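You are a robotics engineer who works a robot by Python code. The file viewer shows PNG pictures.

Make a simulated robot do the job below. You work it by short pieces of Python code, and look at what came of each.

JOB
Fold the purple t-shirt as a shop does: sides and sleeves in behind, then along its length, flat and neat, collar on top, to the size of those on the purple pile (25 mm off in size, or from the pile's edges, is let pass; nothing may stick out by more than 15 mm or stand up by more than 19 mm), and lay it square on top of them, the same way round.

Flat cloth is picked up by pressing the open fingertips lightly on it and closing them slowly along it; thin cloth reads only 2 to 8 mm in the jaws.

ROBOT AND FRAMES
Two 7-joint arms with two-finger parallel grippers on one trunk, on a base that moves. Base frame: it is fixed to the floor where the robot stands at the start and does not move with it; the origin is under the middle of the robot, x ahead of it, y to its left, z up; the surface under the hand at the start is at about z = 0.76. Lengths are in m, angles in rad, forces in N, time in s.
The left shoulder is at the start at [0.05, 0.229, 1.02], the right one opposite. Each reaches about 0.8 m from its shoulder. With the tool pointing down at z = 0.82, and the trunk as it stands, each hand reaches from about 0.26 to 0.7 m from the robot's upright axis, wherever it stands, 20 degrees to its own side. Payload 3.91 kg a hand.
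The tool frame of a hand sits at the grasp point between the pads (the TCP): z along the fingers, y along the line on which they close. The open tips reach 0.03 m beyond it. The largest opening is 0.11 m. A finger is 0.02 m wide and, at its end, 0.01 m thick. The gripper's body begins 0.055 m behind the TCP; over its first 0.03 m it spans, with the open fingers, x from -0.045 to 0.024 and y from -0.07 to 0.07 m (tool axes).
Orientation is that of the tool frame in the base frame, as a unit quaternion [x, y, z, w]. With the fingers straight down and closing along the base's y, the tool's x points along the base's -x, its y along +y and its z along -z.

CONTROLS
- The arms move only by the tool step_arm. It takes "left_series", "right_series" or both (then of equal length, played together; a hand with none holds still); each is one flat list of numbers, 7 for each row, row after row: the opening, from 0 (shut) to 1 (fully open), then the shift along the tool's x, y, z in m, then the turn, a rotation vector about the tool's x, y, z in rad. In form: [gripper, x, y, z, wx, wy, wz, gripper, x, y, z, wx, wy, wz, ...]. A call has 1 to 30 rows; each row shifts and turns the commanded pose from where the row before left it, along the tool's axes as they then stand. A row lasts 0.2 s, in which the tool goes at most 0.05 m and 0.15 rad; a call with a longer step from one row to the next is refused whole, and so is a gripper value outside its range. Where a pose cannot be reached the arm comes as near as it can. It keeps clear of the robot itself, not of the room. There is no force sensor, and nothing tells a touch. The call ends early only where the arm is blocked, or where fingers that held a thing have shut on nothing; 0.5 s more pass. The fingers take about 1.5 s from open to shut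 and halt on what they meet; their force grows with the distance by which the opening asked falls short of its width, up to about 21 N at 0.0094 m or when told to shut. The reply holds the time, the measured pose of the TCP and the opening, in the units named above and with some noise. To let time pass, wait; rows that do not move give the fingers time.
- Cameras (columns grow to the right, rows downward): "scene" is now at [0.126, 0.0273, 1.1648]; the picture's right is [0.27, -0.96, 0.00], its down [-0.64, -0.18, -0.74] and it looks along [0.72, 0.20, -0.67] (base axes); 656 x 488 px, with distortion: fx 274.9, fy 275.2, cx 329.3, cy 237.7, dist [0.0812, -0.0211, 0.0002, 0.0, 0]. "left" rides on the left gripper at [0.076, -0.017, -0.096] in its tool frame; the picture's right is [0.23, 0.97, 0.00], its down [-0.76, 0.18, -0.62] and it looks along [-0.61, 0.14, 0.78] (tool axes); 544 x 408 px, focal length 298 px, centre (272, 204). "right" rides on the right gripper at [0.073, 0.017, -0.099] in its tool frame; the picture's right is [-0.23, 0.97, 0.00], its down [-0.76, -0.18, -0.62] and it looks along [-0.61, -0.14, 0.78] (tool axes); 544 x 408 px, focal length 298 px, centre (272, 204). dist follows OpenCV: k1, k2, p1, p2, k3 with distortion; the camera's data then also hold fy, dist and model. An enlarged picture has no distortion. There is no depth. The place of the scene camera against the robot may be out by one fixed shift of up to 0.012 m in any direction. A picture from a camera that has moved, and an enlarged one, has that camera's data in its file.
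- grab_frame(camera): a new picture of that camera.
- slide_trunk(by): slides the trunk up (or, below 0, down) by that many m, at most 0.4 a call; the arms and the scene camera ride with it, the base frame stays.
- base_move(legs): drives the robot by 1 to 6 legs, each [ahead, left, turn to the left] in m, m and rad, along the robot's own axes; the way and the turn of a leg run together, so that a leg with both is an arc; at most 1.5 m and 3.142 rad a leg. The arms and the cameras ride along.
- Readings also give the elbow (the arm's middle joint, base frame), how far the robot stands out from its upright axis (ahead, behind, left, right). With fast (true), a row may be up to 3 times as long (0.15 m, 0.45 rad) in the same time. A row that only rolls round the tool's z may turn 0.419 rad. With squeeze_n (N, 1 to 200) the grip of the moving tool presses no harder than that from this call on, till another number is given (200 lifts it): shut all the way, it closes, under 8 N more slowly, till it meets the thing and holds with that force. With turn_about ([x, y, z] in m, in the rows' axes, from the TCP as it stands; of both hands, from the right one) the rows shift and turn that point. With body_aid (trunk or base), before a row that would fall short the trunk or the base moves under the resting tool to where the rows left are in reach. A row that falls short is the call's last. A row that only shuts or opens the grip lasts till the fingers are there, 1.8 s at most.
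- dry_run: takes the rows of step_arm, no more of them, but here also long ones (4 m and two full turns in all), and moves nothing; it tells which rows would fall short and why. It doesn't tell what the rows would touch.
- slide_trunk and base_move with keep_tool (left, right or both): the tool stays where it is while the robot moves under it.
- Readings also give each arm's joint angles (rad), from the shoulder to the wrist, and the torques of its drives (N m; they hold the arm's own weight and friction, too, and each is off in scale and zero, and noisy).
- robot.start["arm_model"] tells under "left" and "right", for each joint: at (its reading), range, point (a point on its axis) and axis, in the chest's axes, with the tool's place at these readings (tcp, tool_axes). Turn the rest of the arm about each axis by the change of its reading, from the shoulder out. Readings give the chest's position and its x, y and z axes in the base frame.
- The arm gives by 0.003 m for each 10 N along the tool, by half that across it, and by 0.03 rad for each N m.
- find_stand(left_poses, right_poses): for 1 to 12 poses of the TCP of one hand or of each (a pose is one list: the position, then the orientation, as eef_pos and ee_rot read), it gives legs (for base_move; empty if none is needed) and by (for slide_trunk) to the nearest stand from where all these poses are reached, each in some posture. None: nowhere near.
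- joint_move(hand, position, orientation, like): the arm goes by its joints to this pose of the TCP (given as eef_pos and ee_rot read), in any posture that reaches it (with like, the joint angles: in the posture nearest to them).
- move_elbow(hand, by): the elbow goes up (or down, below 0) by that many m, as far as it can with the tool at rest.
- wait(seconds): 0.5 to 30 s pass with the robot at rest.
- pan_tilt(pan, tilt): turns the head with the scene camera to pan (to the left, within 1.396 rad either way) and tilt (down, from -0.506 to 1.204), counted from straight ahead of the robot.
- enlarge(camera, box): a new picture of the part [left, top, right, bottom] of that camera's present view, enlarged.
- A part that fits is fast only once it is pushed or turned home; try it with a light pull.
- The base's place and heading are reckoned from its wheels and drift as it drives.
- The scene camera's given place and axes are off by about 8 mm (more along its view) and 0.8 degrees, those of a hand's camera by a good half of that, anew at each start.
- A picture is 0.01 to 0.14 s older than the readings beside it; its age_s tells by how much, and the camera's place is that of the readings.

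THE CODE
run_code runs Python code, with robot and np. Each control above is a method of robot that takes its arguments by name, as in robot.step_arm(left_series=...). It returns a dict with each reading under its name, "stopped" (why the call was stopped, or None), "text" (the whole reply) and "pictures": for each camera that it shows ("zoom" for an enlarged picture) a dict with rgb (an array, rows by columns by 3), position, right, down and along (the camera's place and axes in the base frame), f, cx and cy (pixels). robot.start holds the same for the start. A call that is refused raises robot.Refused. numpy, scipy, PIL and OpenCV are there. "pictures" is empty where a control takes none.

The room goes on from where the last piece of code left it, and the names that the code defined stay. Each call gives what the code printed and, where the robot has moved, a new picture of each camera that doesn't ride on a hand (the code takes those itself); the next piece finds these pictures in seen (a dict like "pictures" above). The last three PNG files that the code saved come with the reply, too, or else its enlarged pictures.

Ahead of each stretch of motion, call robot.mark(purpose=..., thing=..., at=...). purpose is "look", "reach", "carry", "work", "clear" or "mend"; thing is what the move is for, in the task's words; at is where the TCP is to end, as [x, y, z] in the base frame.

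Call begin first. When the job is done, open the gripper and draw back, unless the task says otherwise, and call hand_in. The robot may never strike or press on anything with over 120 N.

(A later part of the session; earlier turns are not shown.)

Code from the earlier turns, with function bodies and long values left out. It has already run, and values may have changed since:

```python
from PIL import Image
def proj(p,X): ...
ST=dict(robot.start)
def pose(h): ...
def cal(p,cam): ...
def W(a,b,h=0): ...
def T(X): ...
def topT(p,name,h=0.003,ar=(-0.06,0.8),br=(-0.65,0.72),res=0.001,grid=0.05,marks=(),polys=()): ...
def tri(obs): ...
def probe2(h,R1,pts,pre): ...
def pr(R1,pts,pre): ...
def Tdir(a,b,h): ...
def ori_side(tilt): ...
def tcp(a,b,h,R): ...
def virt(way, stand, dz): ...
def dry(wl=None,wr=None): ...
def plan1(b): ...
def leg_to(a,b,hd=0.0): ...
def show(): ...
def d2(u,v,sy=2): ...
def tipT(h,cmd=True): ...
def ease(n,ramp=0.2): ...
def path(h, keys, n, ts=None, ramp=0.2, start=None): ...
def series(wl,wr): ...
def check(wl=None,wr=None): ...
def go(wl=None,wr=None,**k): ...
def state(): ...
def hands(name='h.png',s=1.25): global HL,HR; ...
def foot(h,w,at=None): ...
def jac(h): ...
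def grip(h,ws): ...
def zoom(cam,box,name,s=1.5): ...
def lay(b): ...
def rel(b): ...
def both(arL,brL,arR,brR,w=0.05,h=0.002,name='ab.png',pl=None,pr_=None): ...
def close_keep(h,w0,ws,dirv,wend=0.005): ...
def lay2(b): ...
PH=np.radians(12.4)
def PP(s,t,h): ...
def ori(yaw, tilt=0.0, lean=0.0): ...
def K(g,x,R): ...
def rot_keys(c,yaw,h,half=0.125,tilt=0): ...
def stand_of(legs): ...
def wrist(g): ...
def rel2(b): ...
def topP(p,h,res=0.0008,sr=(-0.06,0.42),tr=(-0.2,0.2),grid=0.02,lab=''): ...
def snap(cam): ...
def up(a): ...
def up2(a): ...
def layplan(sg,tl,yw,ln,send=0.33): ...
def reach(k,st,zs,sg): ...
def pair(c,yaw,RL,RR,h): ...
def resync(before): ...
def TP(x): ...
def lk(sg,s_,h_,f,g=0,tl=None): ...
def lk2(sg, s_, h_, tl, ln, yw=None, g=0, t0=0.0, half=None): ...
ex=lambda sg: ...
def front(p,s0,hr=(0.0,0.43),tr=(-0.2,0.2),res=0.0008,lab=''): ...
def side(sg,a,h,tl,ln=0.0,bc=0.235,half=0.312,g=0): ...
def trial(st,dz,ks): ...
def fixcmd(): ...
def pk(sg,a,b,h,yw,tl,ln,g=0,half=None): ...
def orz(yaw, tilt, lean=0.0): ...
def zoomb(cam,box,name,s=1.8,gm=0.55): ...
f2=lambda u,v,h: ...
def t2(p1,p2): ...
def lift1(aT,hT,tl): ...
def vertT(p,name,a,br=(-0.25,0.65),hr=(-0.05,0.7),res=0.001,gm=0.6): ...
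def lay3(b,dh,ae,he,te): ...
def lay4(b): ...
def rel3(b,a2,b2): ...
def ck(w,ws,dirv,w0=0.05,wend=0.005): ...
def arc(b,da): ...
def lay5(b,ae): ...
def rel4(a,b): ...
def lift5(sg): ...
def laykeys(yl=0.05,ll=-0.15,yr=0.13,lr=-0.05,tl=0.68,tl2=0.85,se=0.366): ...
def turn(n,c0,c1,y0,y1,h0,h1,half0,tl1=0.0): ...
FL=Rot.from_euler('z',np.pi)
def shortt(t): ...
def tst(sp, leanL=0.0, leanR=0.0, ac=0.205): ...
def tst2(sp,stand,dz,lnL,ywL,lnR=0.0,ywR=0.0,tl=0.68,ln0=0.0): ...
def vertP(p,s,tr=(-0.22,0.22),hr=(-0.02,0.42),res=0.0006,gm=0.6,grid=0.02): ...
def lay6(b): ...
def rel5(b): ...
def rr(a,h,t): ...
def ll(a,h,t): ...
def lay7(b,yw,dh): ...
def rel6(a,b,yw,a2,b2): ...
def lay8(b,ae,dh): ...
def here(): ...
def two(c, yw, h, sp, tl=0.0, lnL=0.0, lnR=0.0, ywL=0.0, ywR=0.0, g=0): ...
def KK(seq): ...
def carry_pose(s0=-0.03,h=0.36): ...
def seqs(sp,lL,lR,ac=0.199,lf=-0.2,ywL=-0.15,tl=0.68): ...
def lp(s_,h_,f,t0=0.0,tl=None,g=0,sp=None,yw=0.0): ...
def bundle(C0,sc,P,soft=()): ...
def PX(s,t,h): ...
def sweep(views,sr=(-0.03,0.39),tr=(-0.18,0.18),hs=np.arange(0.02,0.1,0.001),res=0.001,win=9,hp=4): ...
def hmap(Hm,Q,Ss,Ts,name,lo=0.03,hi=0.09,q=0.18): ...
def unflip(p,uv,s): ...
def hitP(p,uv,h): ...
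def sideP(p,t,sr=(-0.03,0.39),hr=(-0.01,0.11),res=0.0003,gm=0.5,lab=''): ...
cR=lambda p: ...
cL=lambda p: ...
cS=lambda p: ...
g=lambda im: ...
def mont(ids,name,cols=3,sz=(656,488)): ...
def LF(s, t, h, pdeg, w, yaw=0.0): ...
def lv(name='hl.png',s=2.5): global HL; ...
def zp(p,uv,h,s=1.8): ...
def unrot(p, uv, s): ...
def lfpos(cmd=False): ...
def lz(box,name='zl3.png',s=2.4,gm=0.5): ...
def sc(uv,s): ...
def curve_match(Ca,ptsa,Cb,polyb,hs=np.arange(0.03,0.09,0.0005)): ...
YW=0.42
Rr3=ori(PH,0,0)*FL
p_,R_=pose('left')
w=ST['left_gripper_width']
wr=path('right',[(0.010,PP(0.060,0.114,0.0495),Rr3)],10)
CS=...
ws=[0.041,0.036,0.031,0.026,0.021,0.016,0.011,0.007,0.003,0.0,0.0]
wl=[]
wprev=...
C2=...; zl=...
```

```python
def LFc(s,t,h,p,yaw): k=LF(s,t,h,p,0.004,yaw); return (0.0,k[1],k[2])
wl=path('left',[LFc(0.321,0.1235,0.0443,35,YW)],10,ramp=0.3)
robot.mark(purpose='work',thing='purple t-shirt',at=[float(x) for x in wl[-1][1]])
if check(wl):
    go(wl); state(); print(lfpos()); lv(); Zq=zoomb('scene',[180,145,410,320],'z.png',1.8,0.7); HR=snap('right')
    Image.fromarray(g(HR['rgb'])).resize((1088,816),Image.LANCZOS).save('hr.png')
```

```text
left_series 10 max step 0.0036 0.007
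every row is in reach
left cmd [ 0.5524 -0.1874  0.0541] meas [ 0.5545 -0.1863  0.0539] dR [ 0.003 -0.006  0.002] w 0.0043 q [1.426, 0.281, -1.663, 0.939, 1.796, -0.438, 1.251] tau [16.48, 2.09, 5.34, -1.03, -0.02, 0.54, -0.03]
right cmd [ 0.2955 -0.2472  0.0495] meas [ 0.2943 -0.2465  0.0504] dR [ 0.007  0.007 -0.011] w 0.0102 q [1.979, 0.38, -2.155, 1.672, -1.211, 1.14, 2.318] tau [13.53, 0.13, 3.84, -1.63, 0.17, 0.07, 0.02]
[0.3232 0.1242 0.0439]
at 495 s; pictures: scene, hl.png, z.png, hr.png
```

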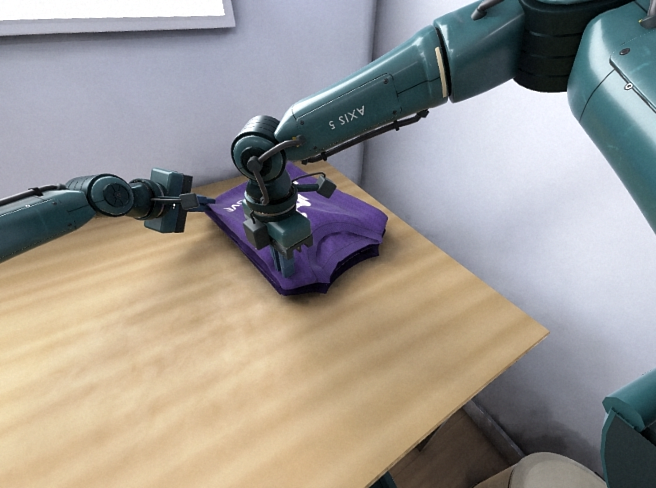

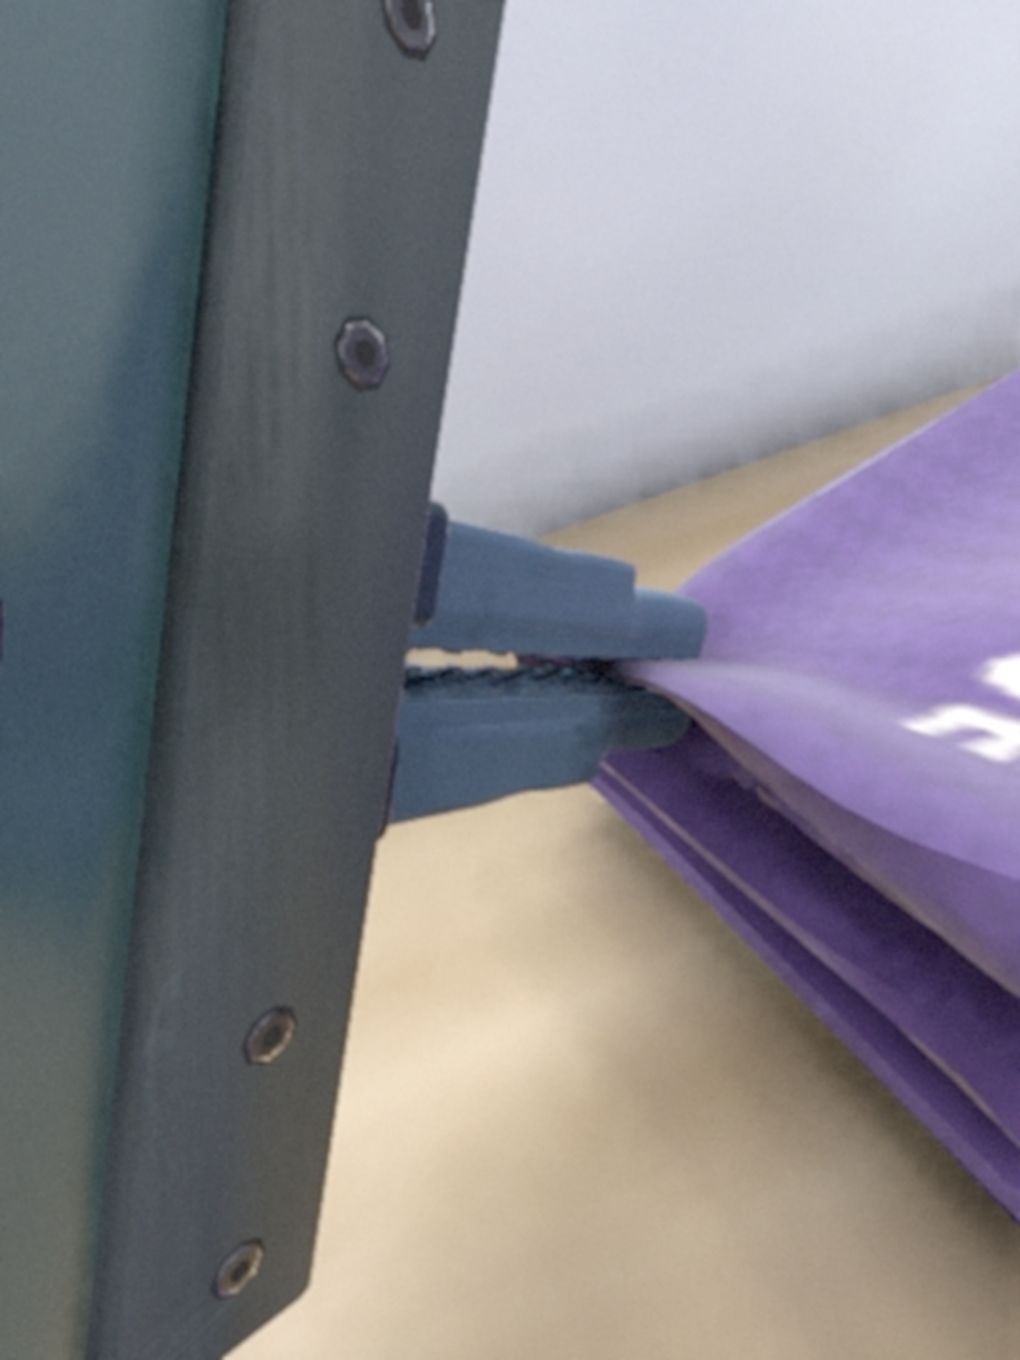

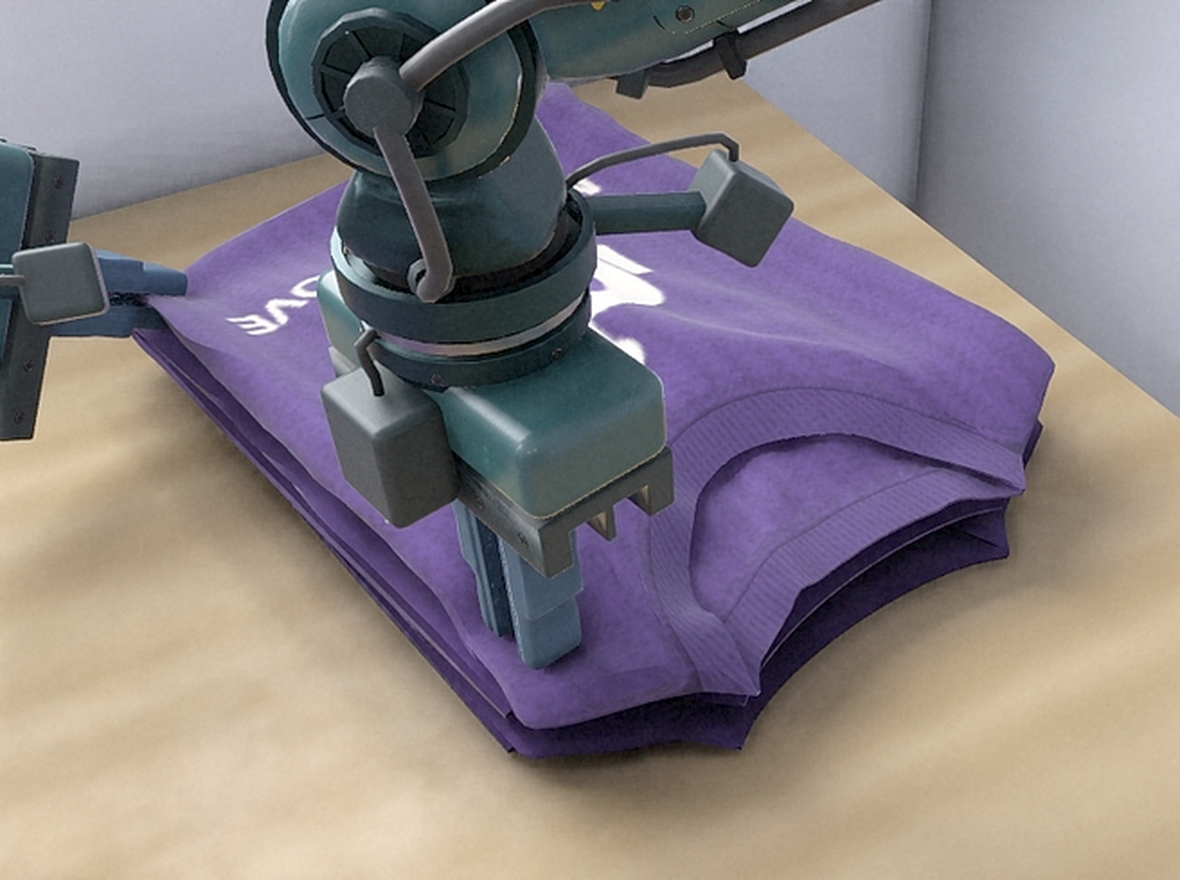

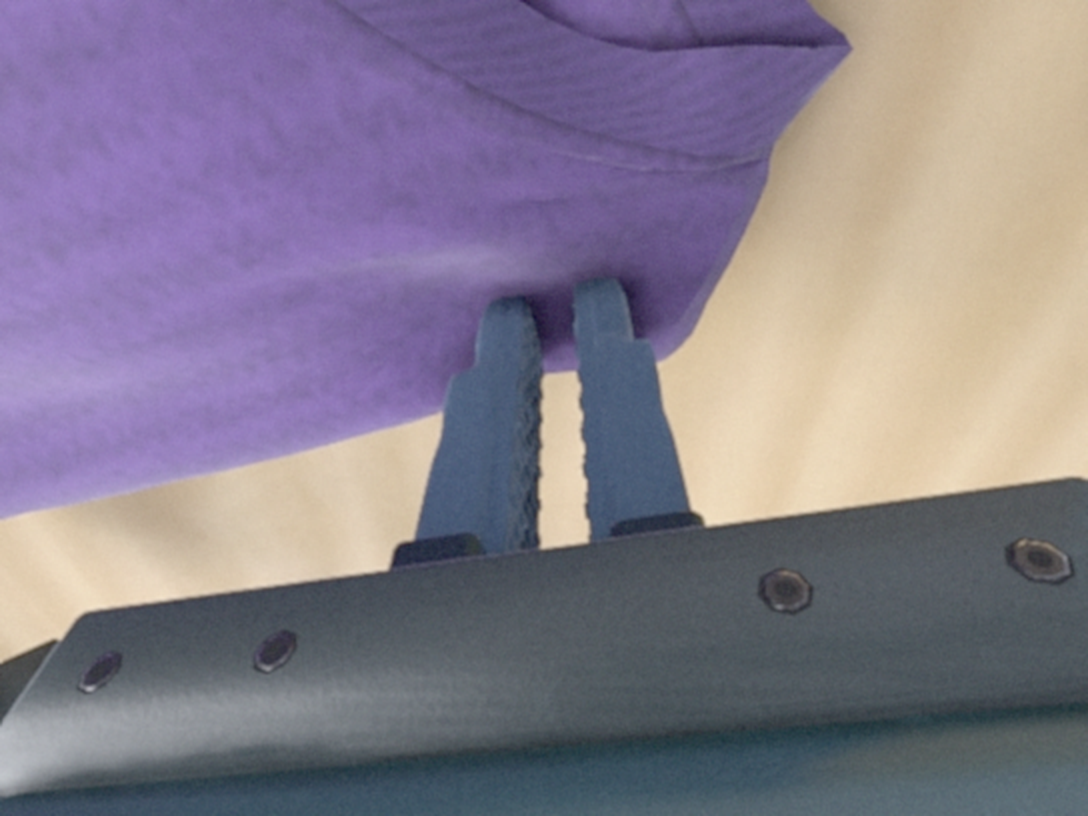

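```python
zl=lz([230,0,544,280],s=2.4); C2=cL(zl); zs=zoomb('scene',[195,190,305,300],'zs.png',2.0,0.5); CS=cS(zs)
Image.fromarray(np.hstack([g(topP(cS(Zq),h,res=0.0006,lab=f'h={h}')) for h in (0.05,0.062)])).save('t3.png')
```

```text
at 495 s; pictures: zl3.png, zs.png, t3.png
```

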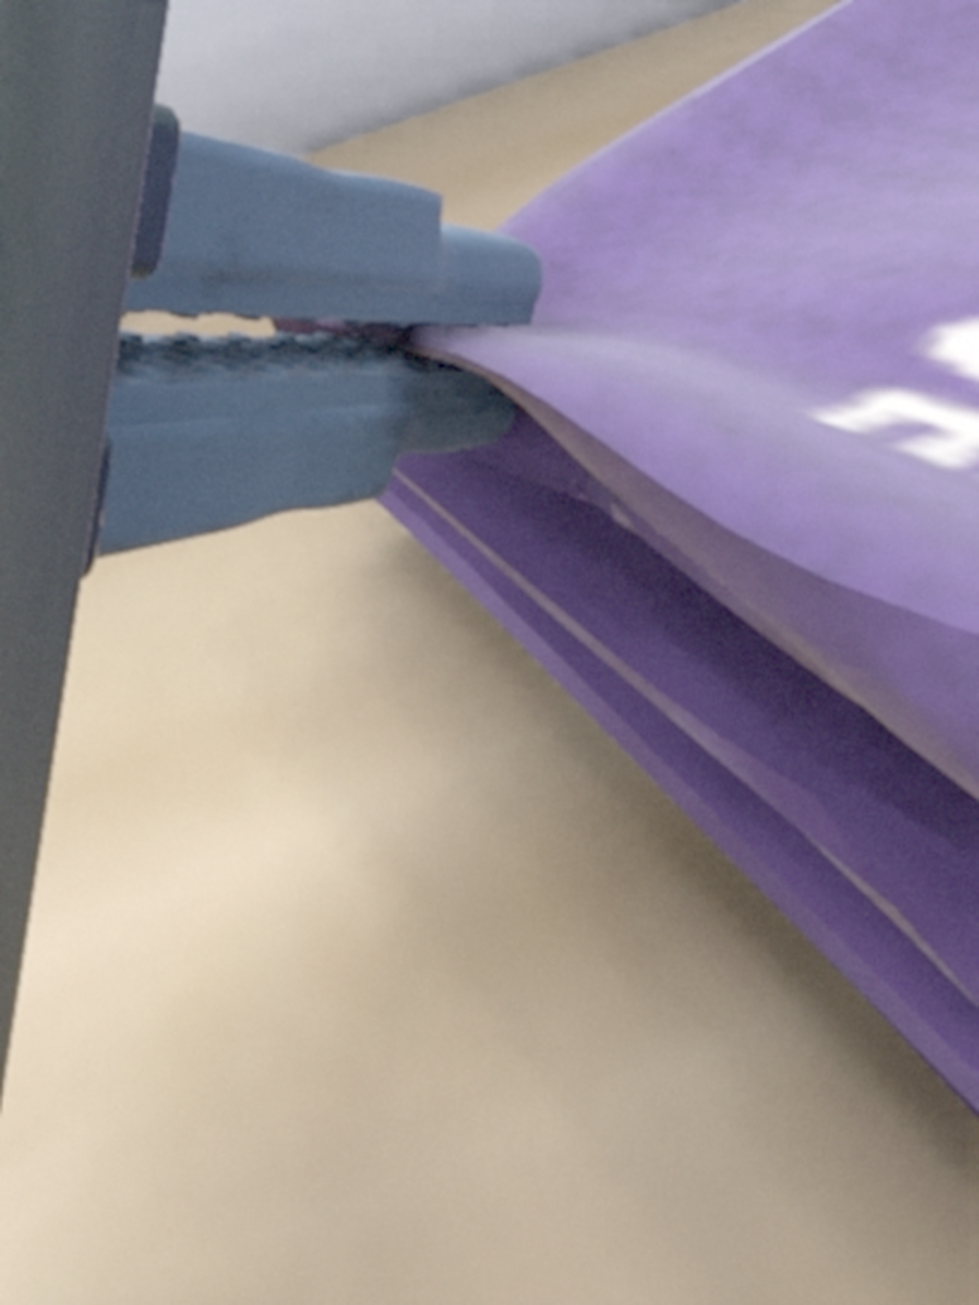

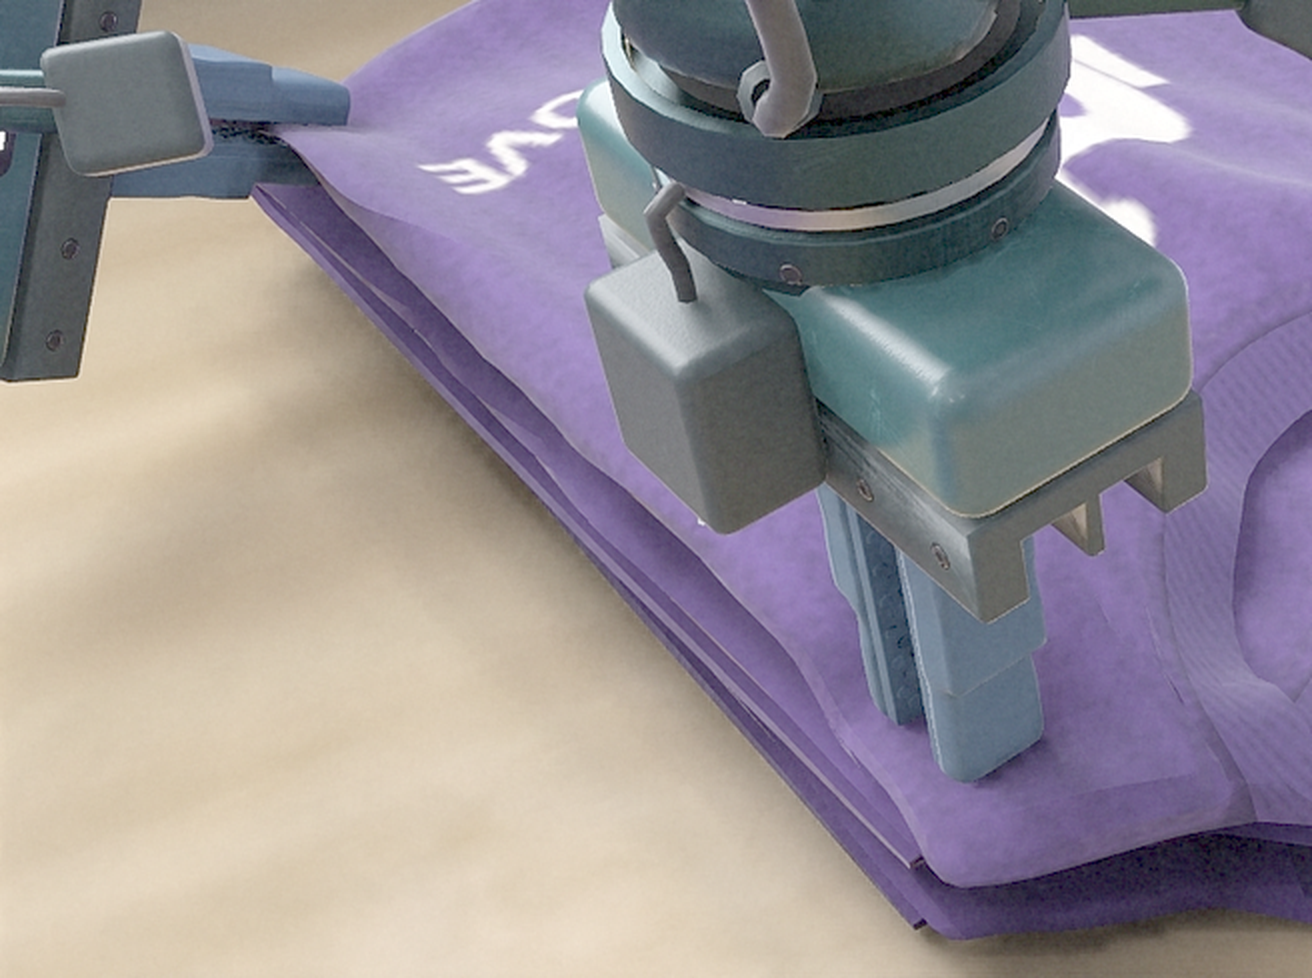

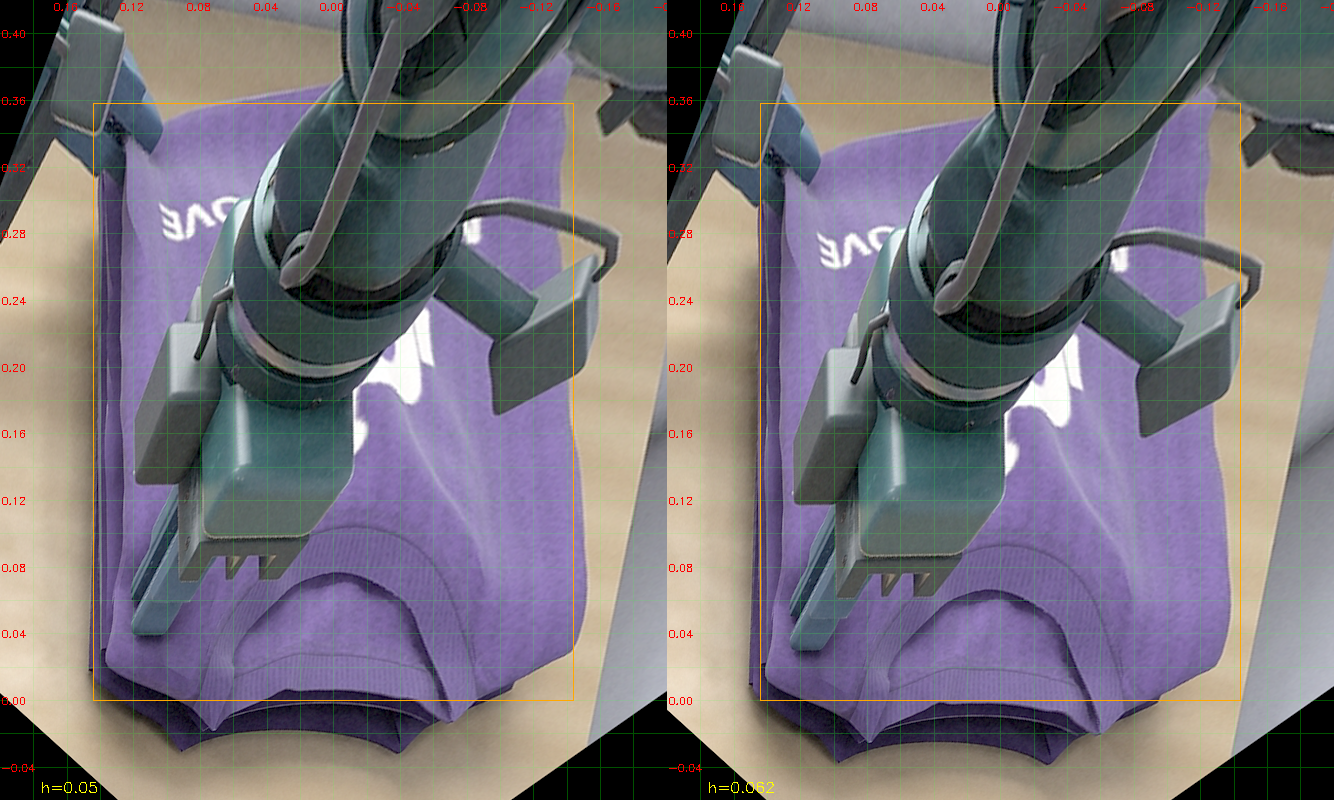

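```python
wl=path('left',[LFc(0.3215,0.134,0.0446,31,YW),LFc(0.322,0.143,0.0446,28,YW),LFc(0.323,0.1432,0.0446,28,YW),LFc(0.335,0.143,0.0446,26,YW)],16,ts=[0.25,0.48,0.62,1.0],ramp=0.15)
wr=path('right',[(0.010,PP(0.060,0.114,0.0495),Rr3),(0.010,PP(0.060,0.114,0.0496),Rr3),(0.014,PP(0.060,0.112,0.066),Rr3),(0.03,PP(0.075,0.07,0.12),Rr3)],16,ts=[0.25,0.44,0.62,1.0],ramp=0.15)
for a,b in zip(wl,wr): print(TP(T(a[1]+a[2].apply([0,0.012,0.03]))).round(4),TP(T(b[1]+b[2].apply([0,0,0.03]))).round(4), TP(T(a[1]+a[2].apply([0,0.07,-0.055]))).round(3))
robot.mark(purpose='work',thing='purple t-shirt',at=[float(x) for x in wl[-1][1]])
if check(wl,wr):
    go(wl,wr); state(); print(lfpos()); zl=lz([230,0,544,280],s=2.4); Zq=zoomb('scene',[180,145,410,320],'z.png',1.8,0.7); HR=snap('right')
    Image.fromarray(np.hstack([g(topP(cS(Zq),h,res=0.0006,lab=f'h={h}')) for h in (0.05,0.062)])).save('t3.png')
```

```text
[0.321  0.1246 0.0443] [0.06   0.114  0.0495] [0.279 0.219 0.045]
[0.3211 0.1269 0.0444] [0.06   0.114  0.0495] [0.279 0.221 0.043]
[0.3213 0.1299 0.0445] [0.06   0.114  0.0495] [0.279 0.224 0.041]
[0.3214 0.1328 0.0446] [0.06   0.114  0.0495] [0.28  0.227 0.04 ]
[0.3216 0.1358 0.0446] [0.06   0.114  0.0495] [0.28  0.23  0.038]
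[0.3217 0.1393 0.0446] [0.06   0.114  0.0495] [0.28  0.233 0.036]
[0.3219 0.1422 0.0446] [0.06   0.114  0.0496] [0.28  0.236 0.035]
[0.322  0.1431 0.0446] [0.06   0.1137 0.0524] [0.28  0.236 0.033]
[0.3225 0.1432 0.0446] [0.06   0.1129 0.0601] [0.281 0.237 0.033]
[0.3232 0.1432 0.0446] [0.0601 0.1115 0.0682] [0.282 0.237 0.033]
[0.3245 0.1432 0.0446] [0.0611 0.108  0.0765] [0.283 0.237 0.032]
[0.3263 0.1432 0.0446] [0.0632 0.1019 0.0856] [0.285 0.236 0.032]
[0.3286 0.1432 0.0446] [0.0662 0.0935 0.0956] [0.287 0.236 0.031]
[0.3313 0.1431 0.0446] [0.07   0.0833 0.1065] [0.29  0.236 0.03 ]
[0.3338 0.143  0.0446] [0.0734 0.0744 0.1156] [0.292 0.236 0.03 ]
[0.335  0.143  0.0446] [0.075 0.07  0.12 ] [0.293 0.236 0.03 ]
left_series 16 max step 0.0039 0.02
right_series 16 max step 0.0154 0.0
every row is in reach
left cmd [ 0.561  -0.164   0.0554] meas [ 0.5632 -0.163   0.0551] dR [-0.001 -0.003  0.002] w 0.004 q [1.304, 0.37, -1.508, 0.984, 1.901, -0.335, 0.991] tau [16.57, 1.46, 6.33, 0.42, 0.23, 0.77, -0.04]
right cmd [ 0.3196 -0.2869  0.12  ] meas [ 0.3178 -0.2861  0.1191] dR [ 0.003  0.001 -0.011] w 0.0291 q [2.063, 0.464, -2.096, 1.567, -1.119, 1.309, 2.142] tau [15.86, 0.0, 5.14, -2.22, -0.05, -0.09, 0.0]
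[0.3374 0.1435 0.0443]
at 499 s; pictures: scene, zl3.png, z.png, t3.png
```

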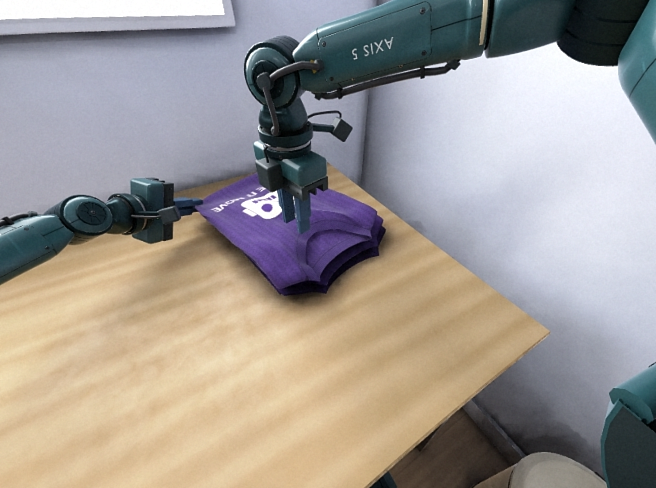

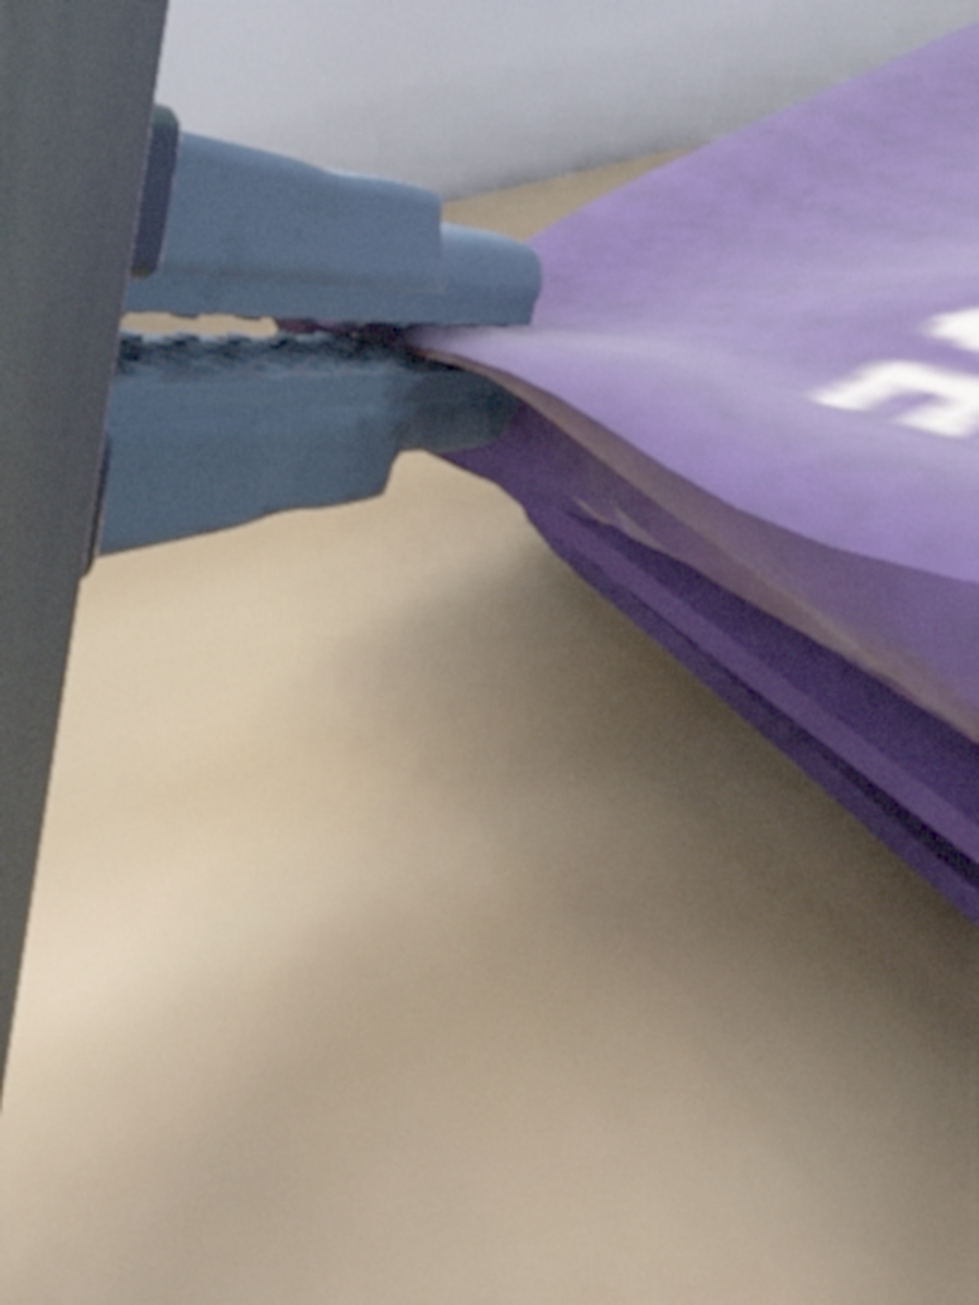

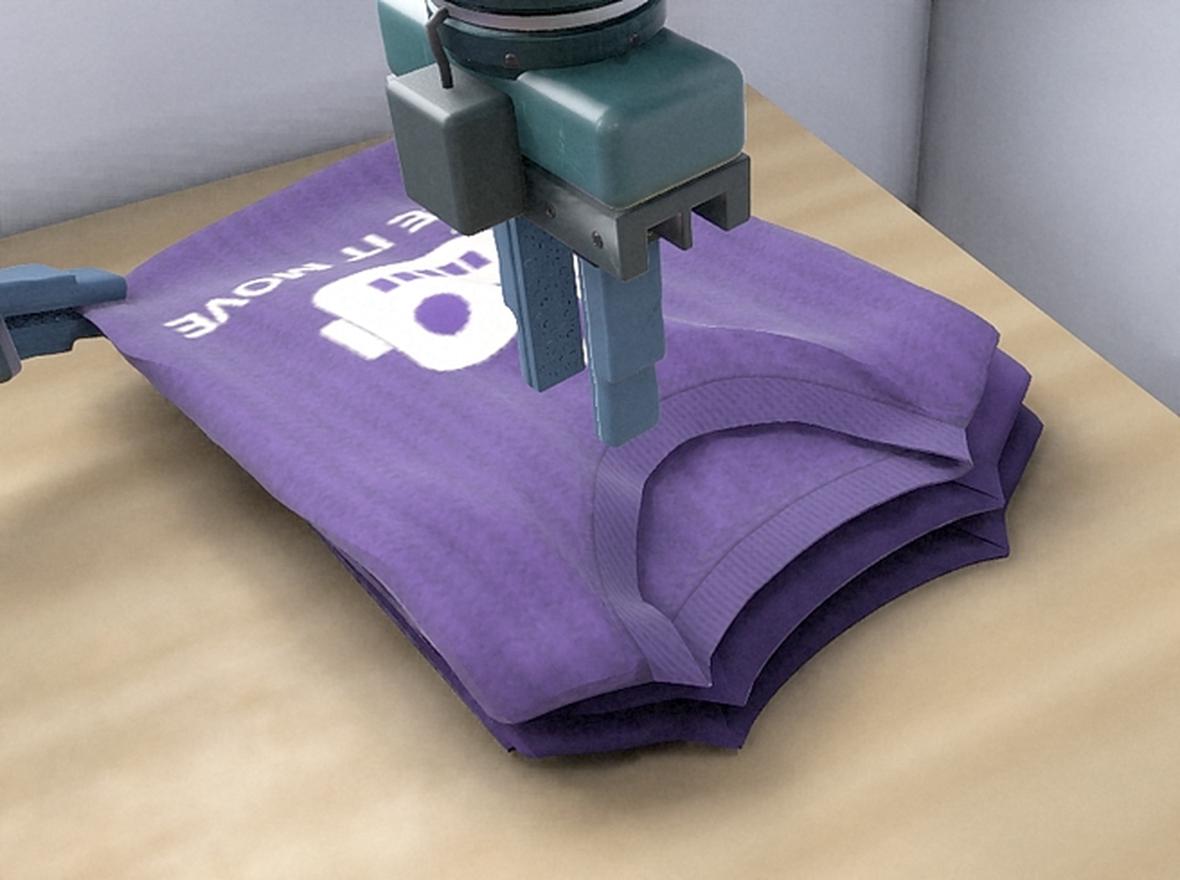

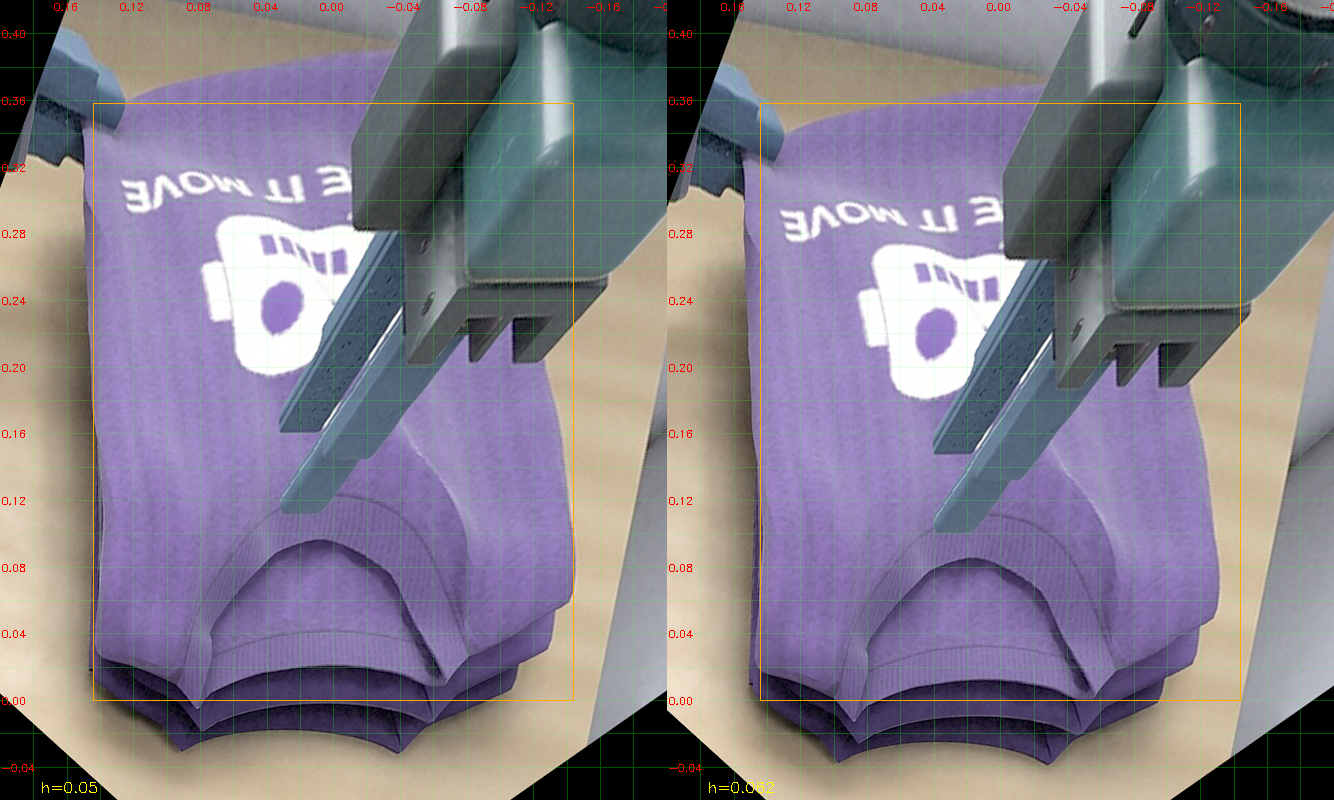

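```python
Rr4=ori(PH,0.42,0)*FL
wr=path('right',[(0.04,PP(0.20,-0.115,0.135),Rr4)],11,ramp=0.3)
if check(None,wr):
    robot.mark(purpose='reach',thing='purple t-shirt',at=[float(x) for x in wr[-1][1]])
    go(None,wr); state(); Zq=zoomb('scene',[180,145,410,320],'z.png',1.8,0.7); HR=snap('right')
    Image.fromarray(g(HR['rgb'])).resize((1360,1020),Image.LANCZOS).save('hr.png')
    Image.fromarray(np.hstack([g(topP(cS(Zq),0.06,res=0.0006,lab='S .06')),g(topP(cR(HR),0.05,res=0.0006,lab='R .05'))])).save('t3.png')
```

```text
right_series 11 max step 0.0252 0.049
every row is in reach
left cmd [ 0.561  -0.164   0.0554] meas [ 0.5631 -0.1632  0.0551] dR [-0.001 -0.003  0.002] w 0.004 q [1.306, 0.37, -1.511, 0.986, 1.901, -0.335, 0.995] tau [16.69, 1.71, 6.11, 0.64, 0.18, 0.78, 0.01]
right cmd [ 0.4814 -0.4408  0.135 ] meas [ 0.4809 -0.438   0.1344] dR [-0.003 -0.003 -0.014] w 0.0381 q [1.892, 0.578, -2.033, 1.037, -1.21, 1.056, 1.595] tau [17.05, -1.45, 4.89, -2.45, -0.08, -0.54, 0.07]
at 502 s; pictures: scene, z.png, hr.png, t3.png
```

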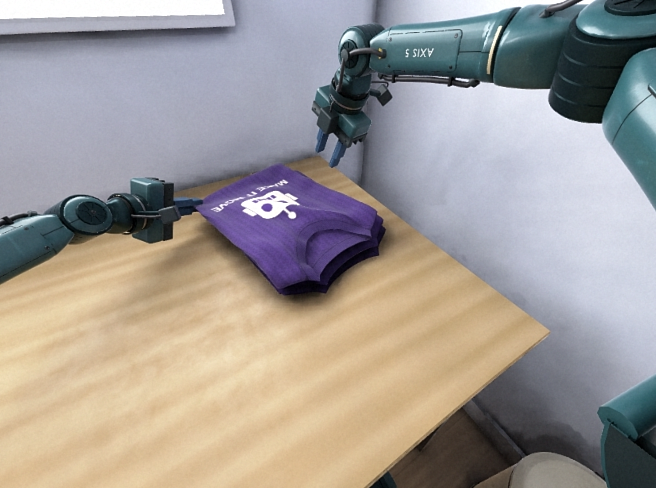

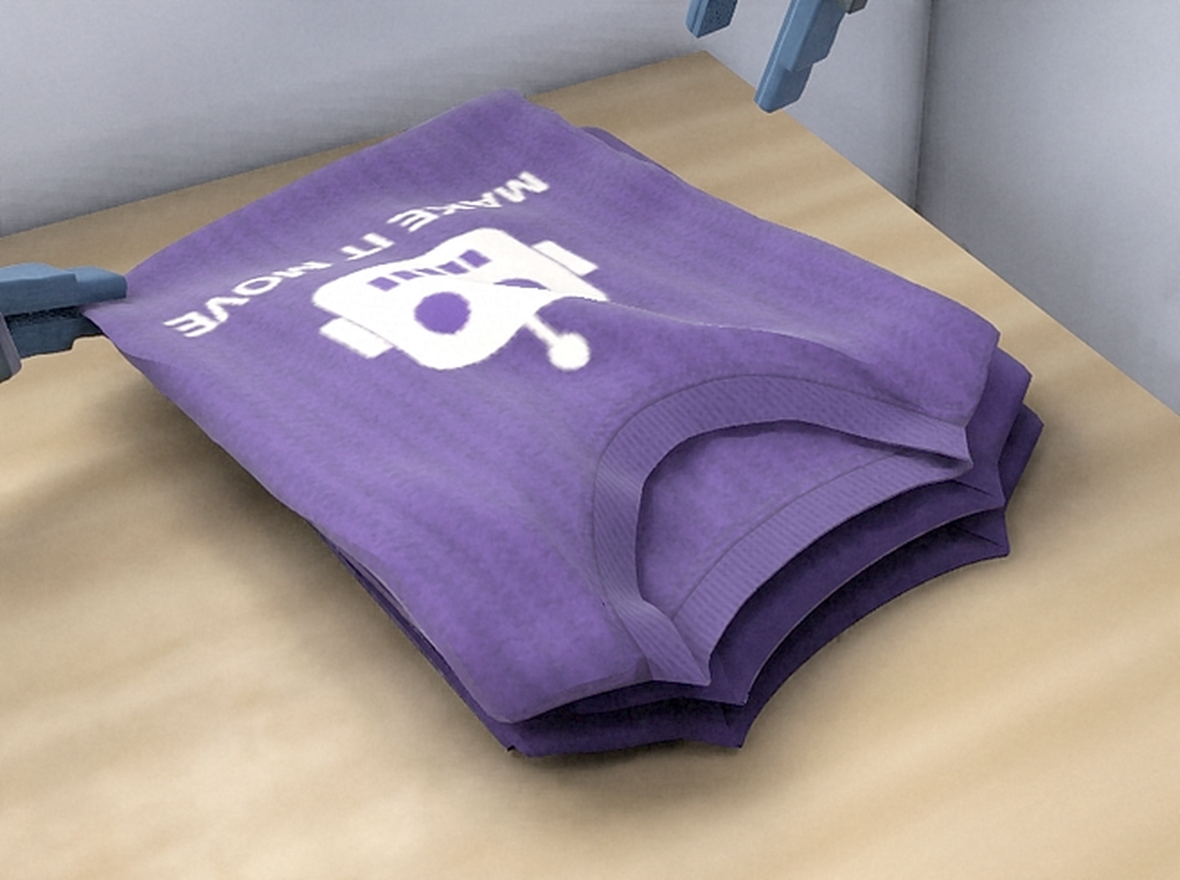

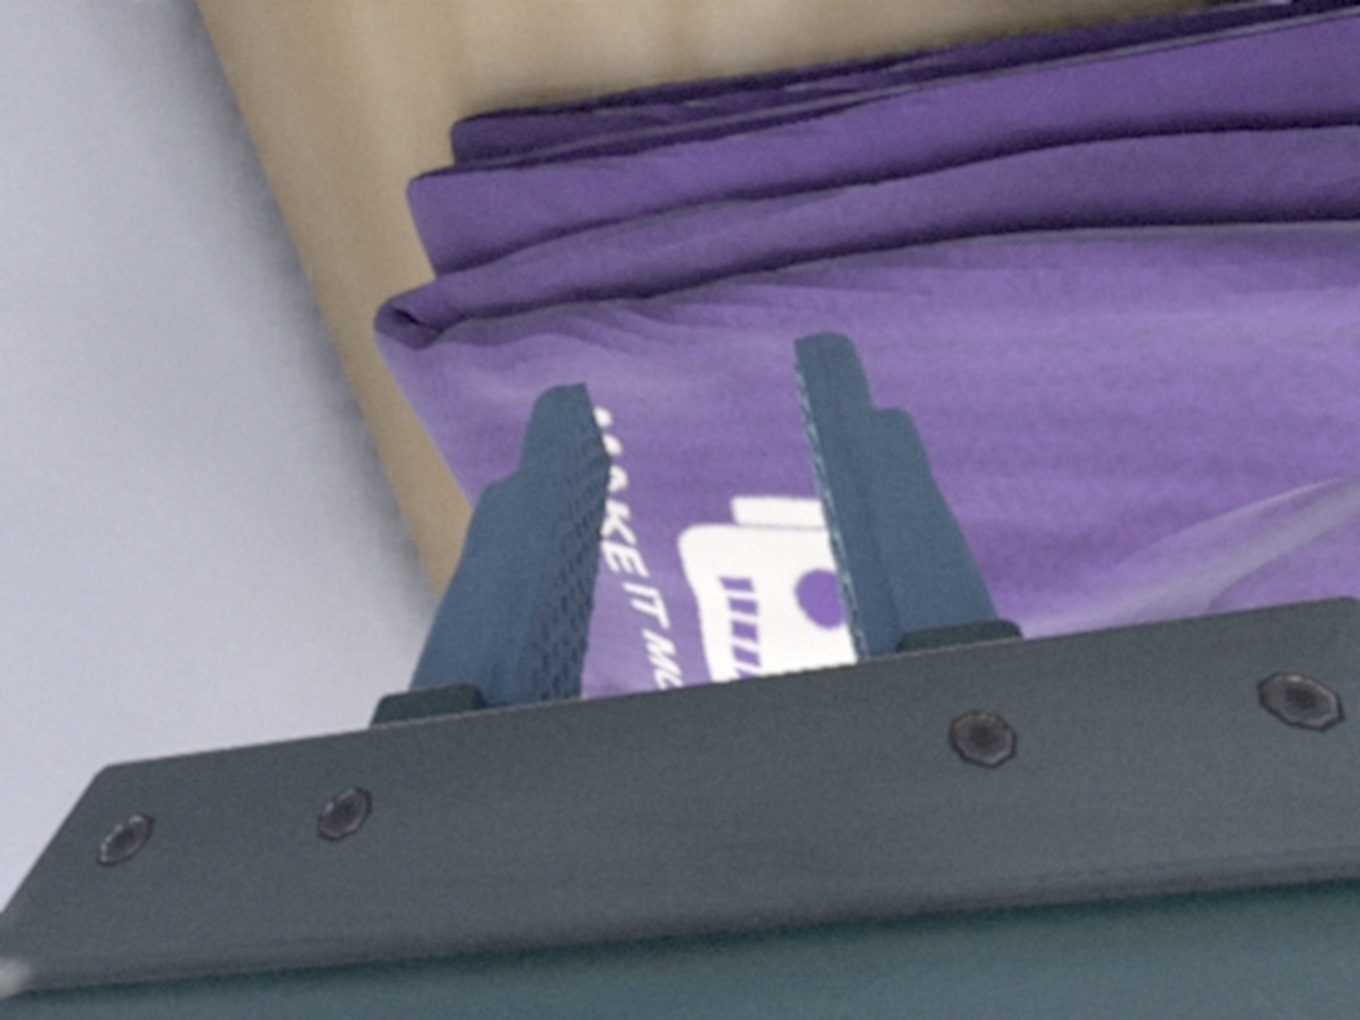

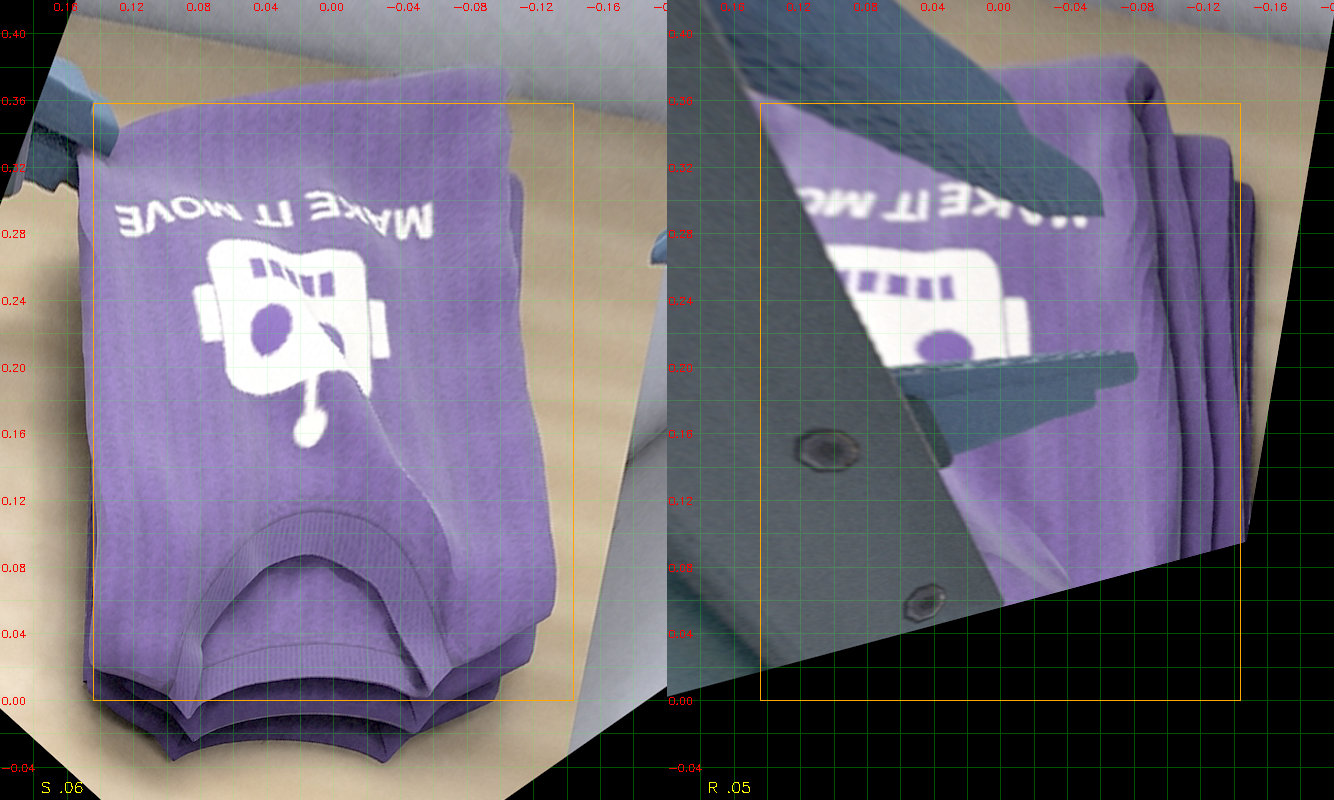

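```python
def RP(s,t,h,tilt,w=0.0,yaw=0.0):
    # lowest edge (near finger's outer tip corner) of the right hand at (s,t,h)
    R=ori(PH+yaw,tilt,0)*FL; X=W(*PP(s,t,h))-R.apply([0,1,0])*(w/2+0.01); return (w,tuple(T(X)),R)
for ti in (0.5,0.55,0.6,0.65,0.7,0.75):
    w=path('right',[RP(0.33,-0.082,0.085,ti,0.004),RP(0.333,-0.082,0.05,ti,0.004),RP(0.322,-0.114,0.05,ti,0.004)],14)
    k=w[-1]; print(ti,TP(T(k[1]+k[2].apply([0,0.07,-0.055]))).round(3),dry(None,w)[:110])
```

```text
0.5 [ 0.23  -0.114  0.097] right hand would fall short: row 5, 6, 7, 8, 9, 13 (row 5: the arm is stretched; short by 0.011 m and 0.0 rad;
0.55 [ 0.228 -0.114  0.092] right hand would fall short: row 5, 6, 7, 8, 10 (row 5: the arm is stretched; short by 0.004 m and 0.0 rad; no
0.6 [ 0.226 -0.114  0.087] right hand would fall short: row 6, 7, 8, 13 (row 6: the arm is stretched; short by 0.012 m and 0.017 rad; no 
0.65 [ 0.224 -0.114  0.083] right hand would fall short: row 7, 8, 12 (row 7: joint 4 at its end (1 is at the shoulder); short by 0.016 m 
0.7 [ 0.223 -0.114  0.078] right hand would fall short: row 8, 13 (row 8: joint 4 at its end (1 is at the shoulder); short by 0.013 m and
0.75 [ 0.222 -0.114  0.073] right hand would fall short: row 13 (row 13: the arm is stretched; short by 0.018 m and 0.0 rad; the last pose
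at 502 s; pictures: scene
```

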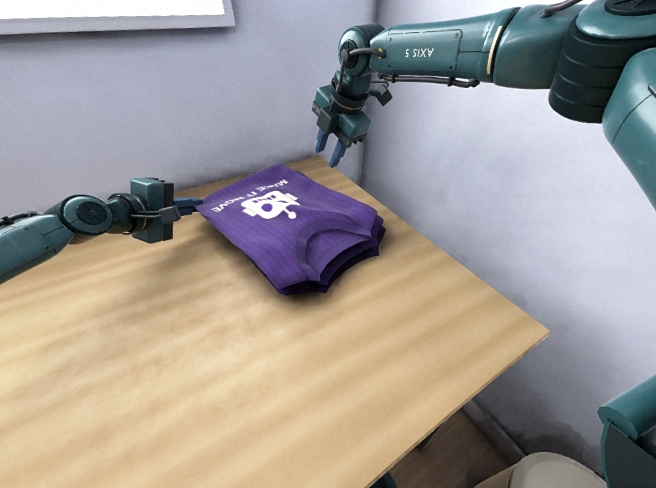

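```python
for s_,ti,yw in [(0.33,0.65,-0.3),(0.33,0.7,-0.3),(0.32,0.62,-0.3),(0.32,0.68,-0.3),(0.32,0.68,-0.15),(0.31,0.6,-0.3),(0.31,0.65,-0.15)]:
    w=path('right',[RP(s_-0.01,-0.082,0.088,ti,0.004,yw),RP(s_,-0.083,0.05,ti,0.004,yw),RP(s_-0.011,-0.115,0.05,ti,0.004,yw)],16)
    k=w[-1]; print(s_,ti,yw,TP(T(k[1]+k[2].apply([0,0.07,-0.055]))).round(3),dry(None,w)[:110])
```

```text
0.33 0.65 -0.3 [ 0.226 -0.086  0.083] right hand would fall short: row 12, 13 (row 12: the arm is stretched; short by 0.011 m and 0.0 rad; no clear 
0.33 0.7 -0.3 [ 0.224 -0.086  0.078] every row is in reach
0.32 0.62 -0.3 [ 0.217 -0.086  0.085] right hand would fall short: row 13 (row 13: the arm is stretched; short by 0.01 m and 0.0 rad; the last pose 
0.32 0.68 -0.3 [ 0.215 -0.086  0.08 ] every row is in reach
0.32 0.68 -0.15 [ 0.212 -0.1    0.08 ] every row is in reach
0.31 0.6 -0.3 [ 0.207 -0.087  0.087] every row is in reach
0.31 0.65 -0.15 [ 0.202 -0.1    0.083] every row is in reach
at 502 s; pictures: scene
```

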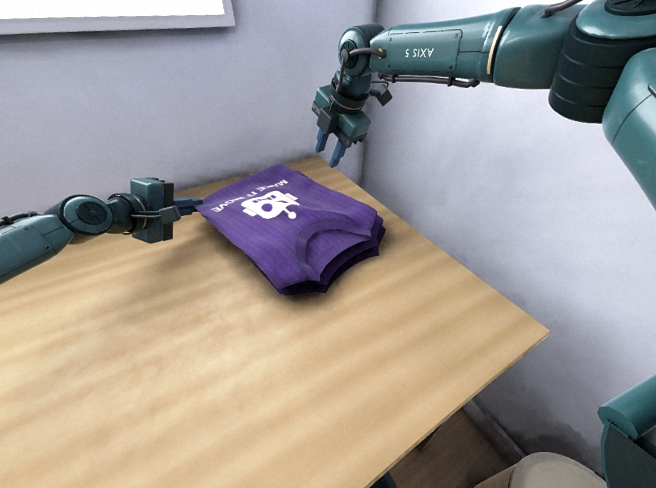

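```python
TI,YR=0.69,-0.2
wr=path('right',[RP(0.31,-0.085,0.092,TI,0.006,YR),RP(0.321,-0.084,0.0505,TI,0.004,YR)],13,ts=[0.58,1.0],ramp=0.28)
if check(None,wr):
    robot.mark(purpose='reach',thing='purple t-shirt',at=[float(x) for x in wr[-1][1]])
    go(None,wr); state(); Zq=zoomb('scene',[180,145,410,320],'z.png',1.8,0.7); HR=snap('right')
    Image.fromarray(g(HR['rgb'])).resize((1360,1020),Image.LANCZOS).save('hr.png')
```

```text
right_series 13 max step 0.025 0.056
every row is in reach
left cmd [ 0.561  -0.164   0.0554] meas [ 0.563 -0.163  0.055] dR [-0.001 -0.003  0.002] w 0.004 q [1.306, 0.37, -1.511, 0.986, 1.899, -0.333, 0.995] tau [16.54, 1.56, 6.27, 0.67, 0.25, 0.75, -0.06]
right cmd [ 0.6022 -0.3844  0.0581] meas [ 0.6017 -0.3811  0.0583] dR [-0.    -0.008 -0.007] w 0.0056 q [1.569, 0.164, -1.993, 0.436, -1.265, 0.71, 1.7] tau [18.71, 0.32, 2.42, -2.66, -0.05, -0.64, 0.0]
at 504 s; pictures: scene, z.png, hr.png
```

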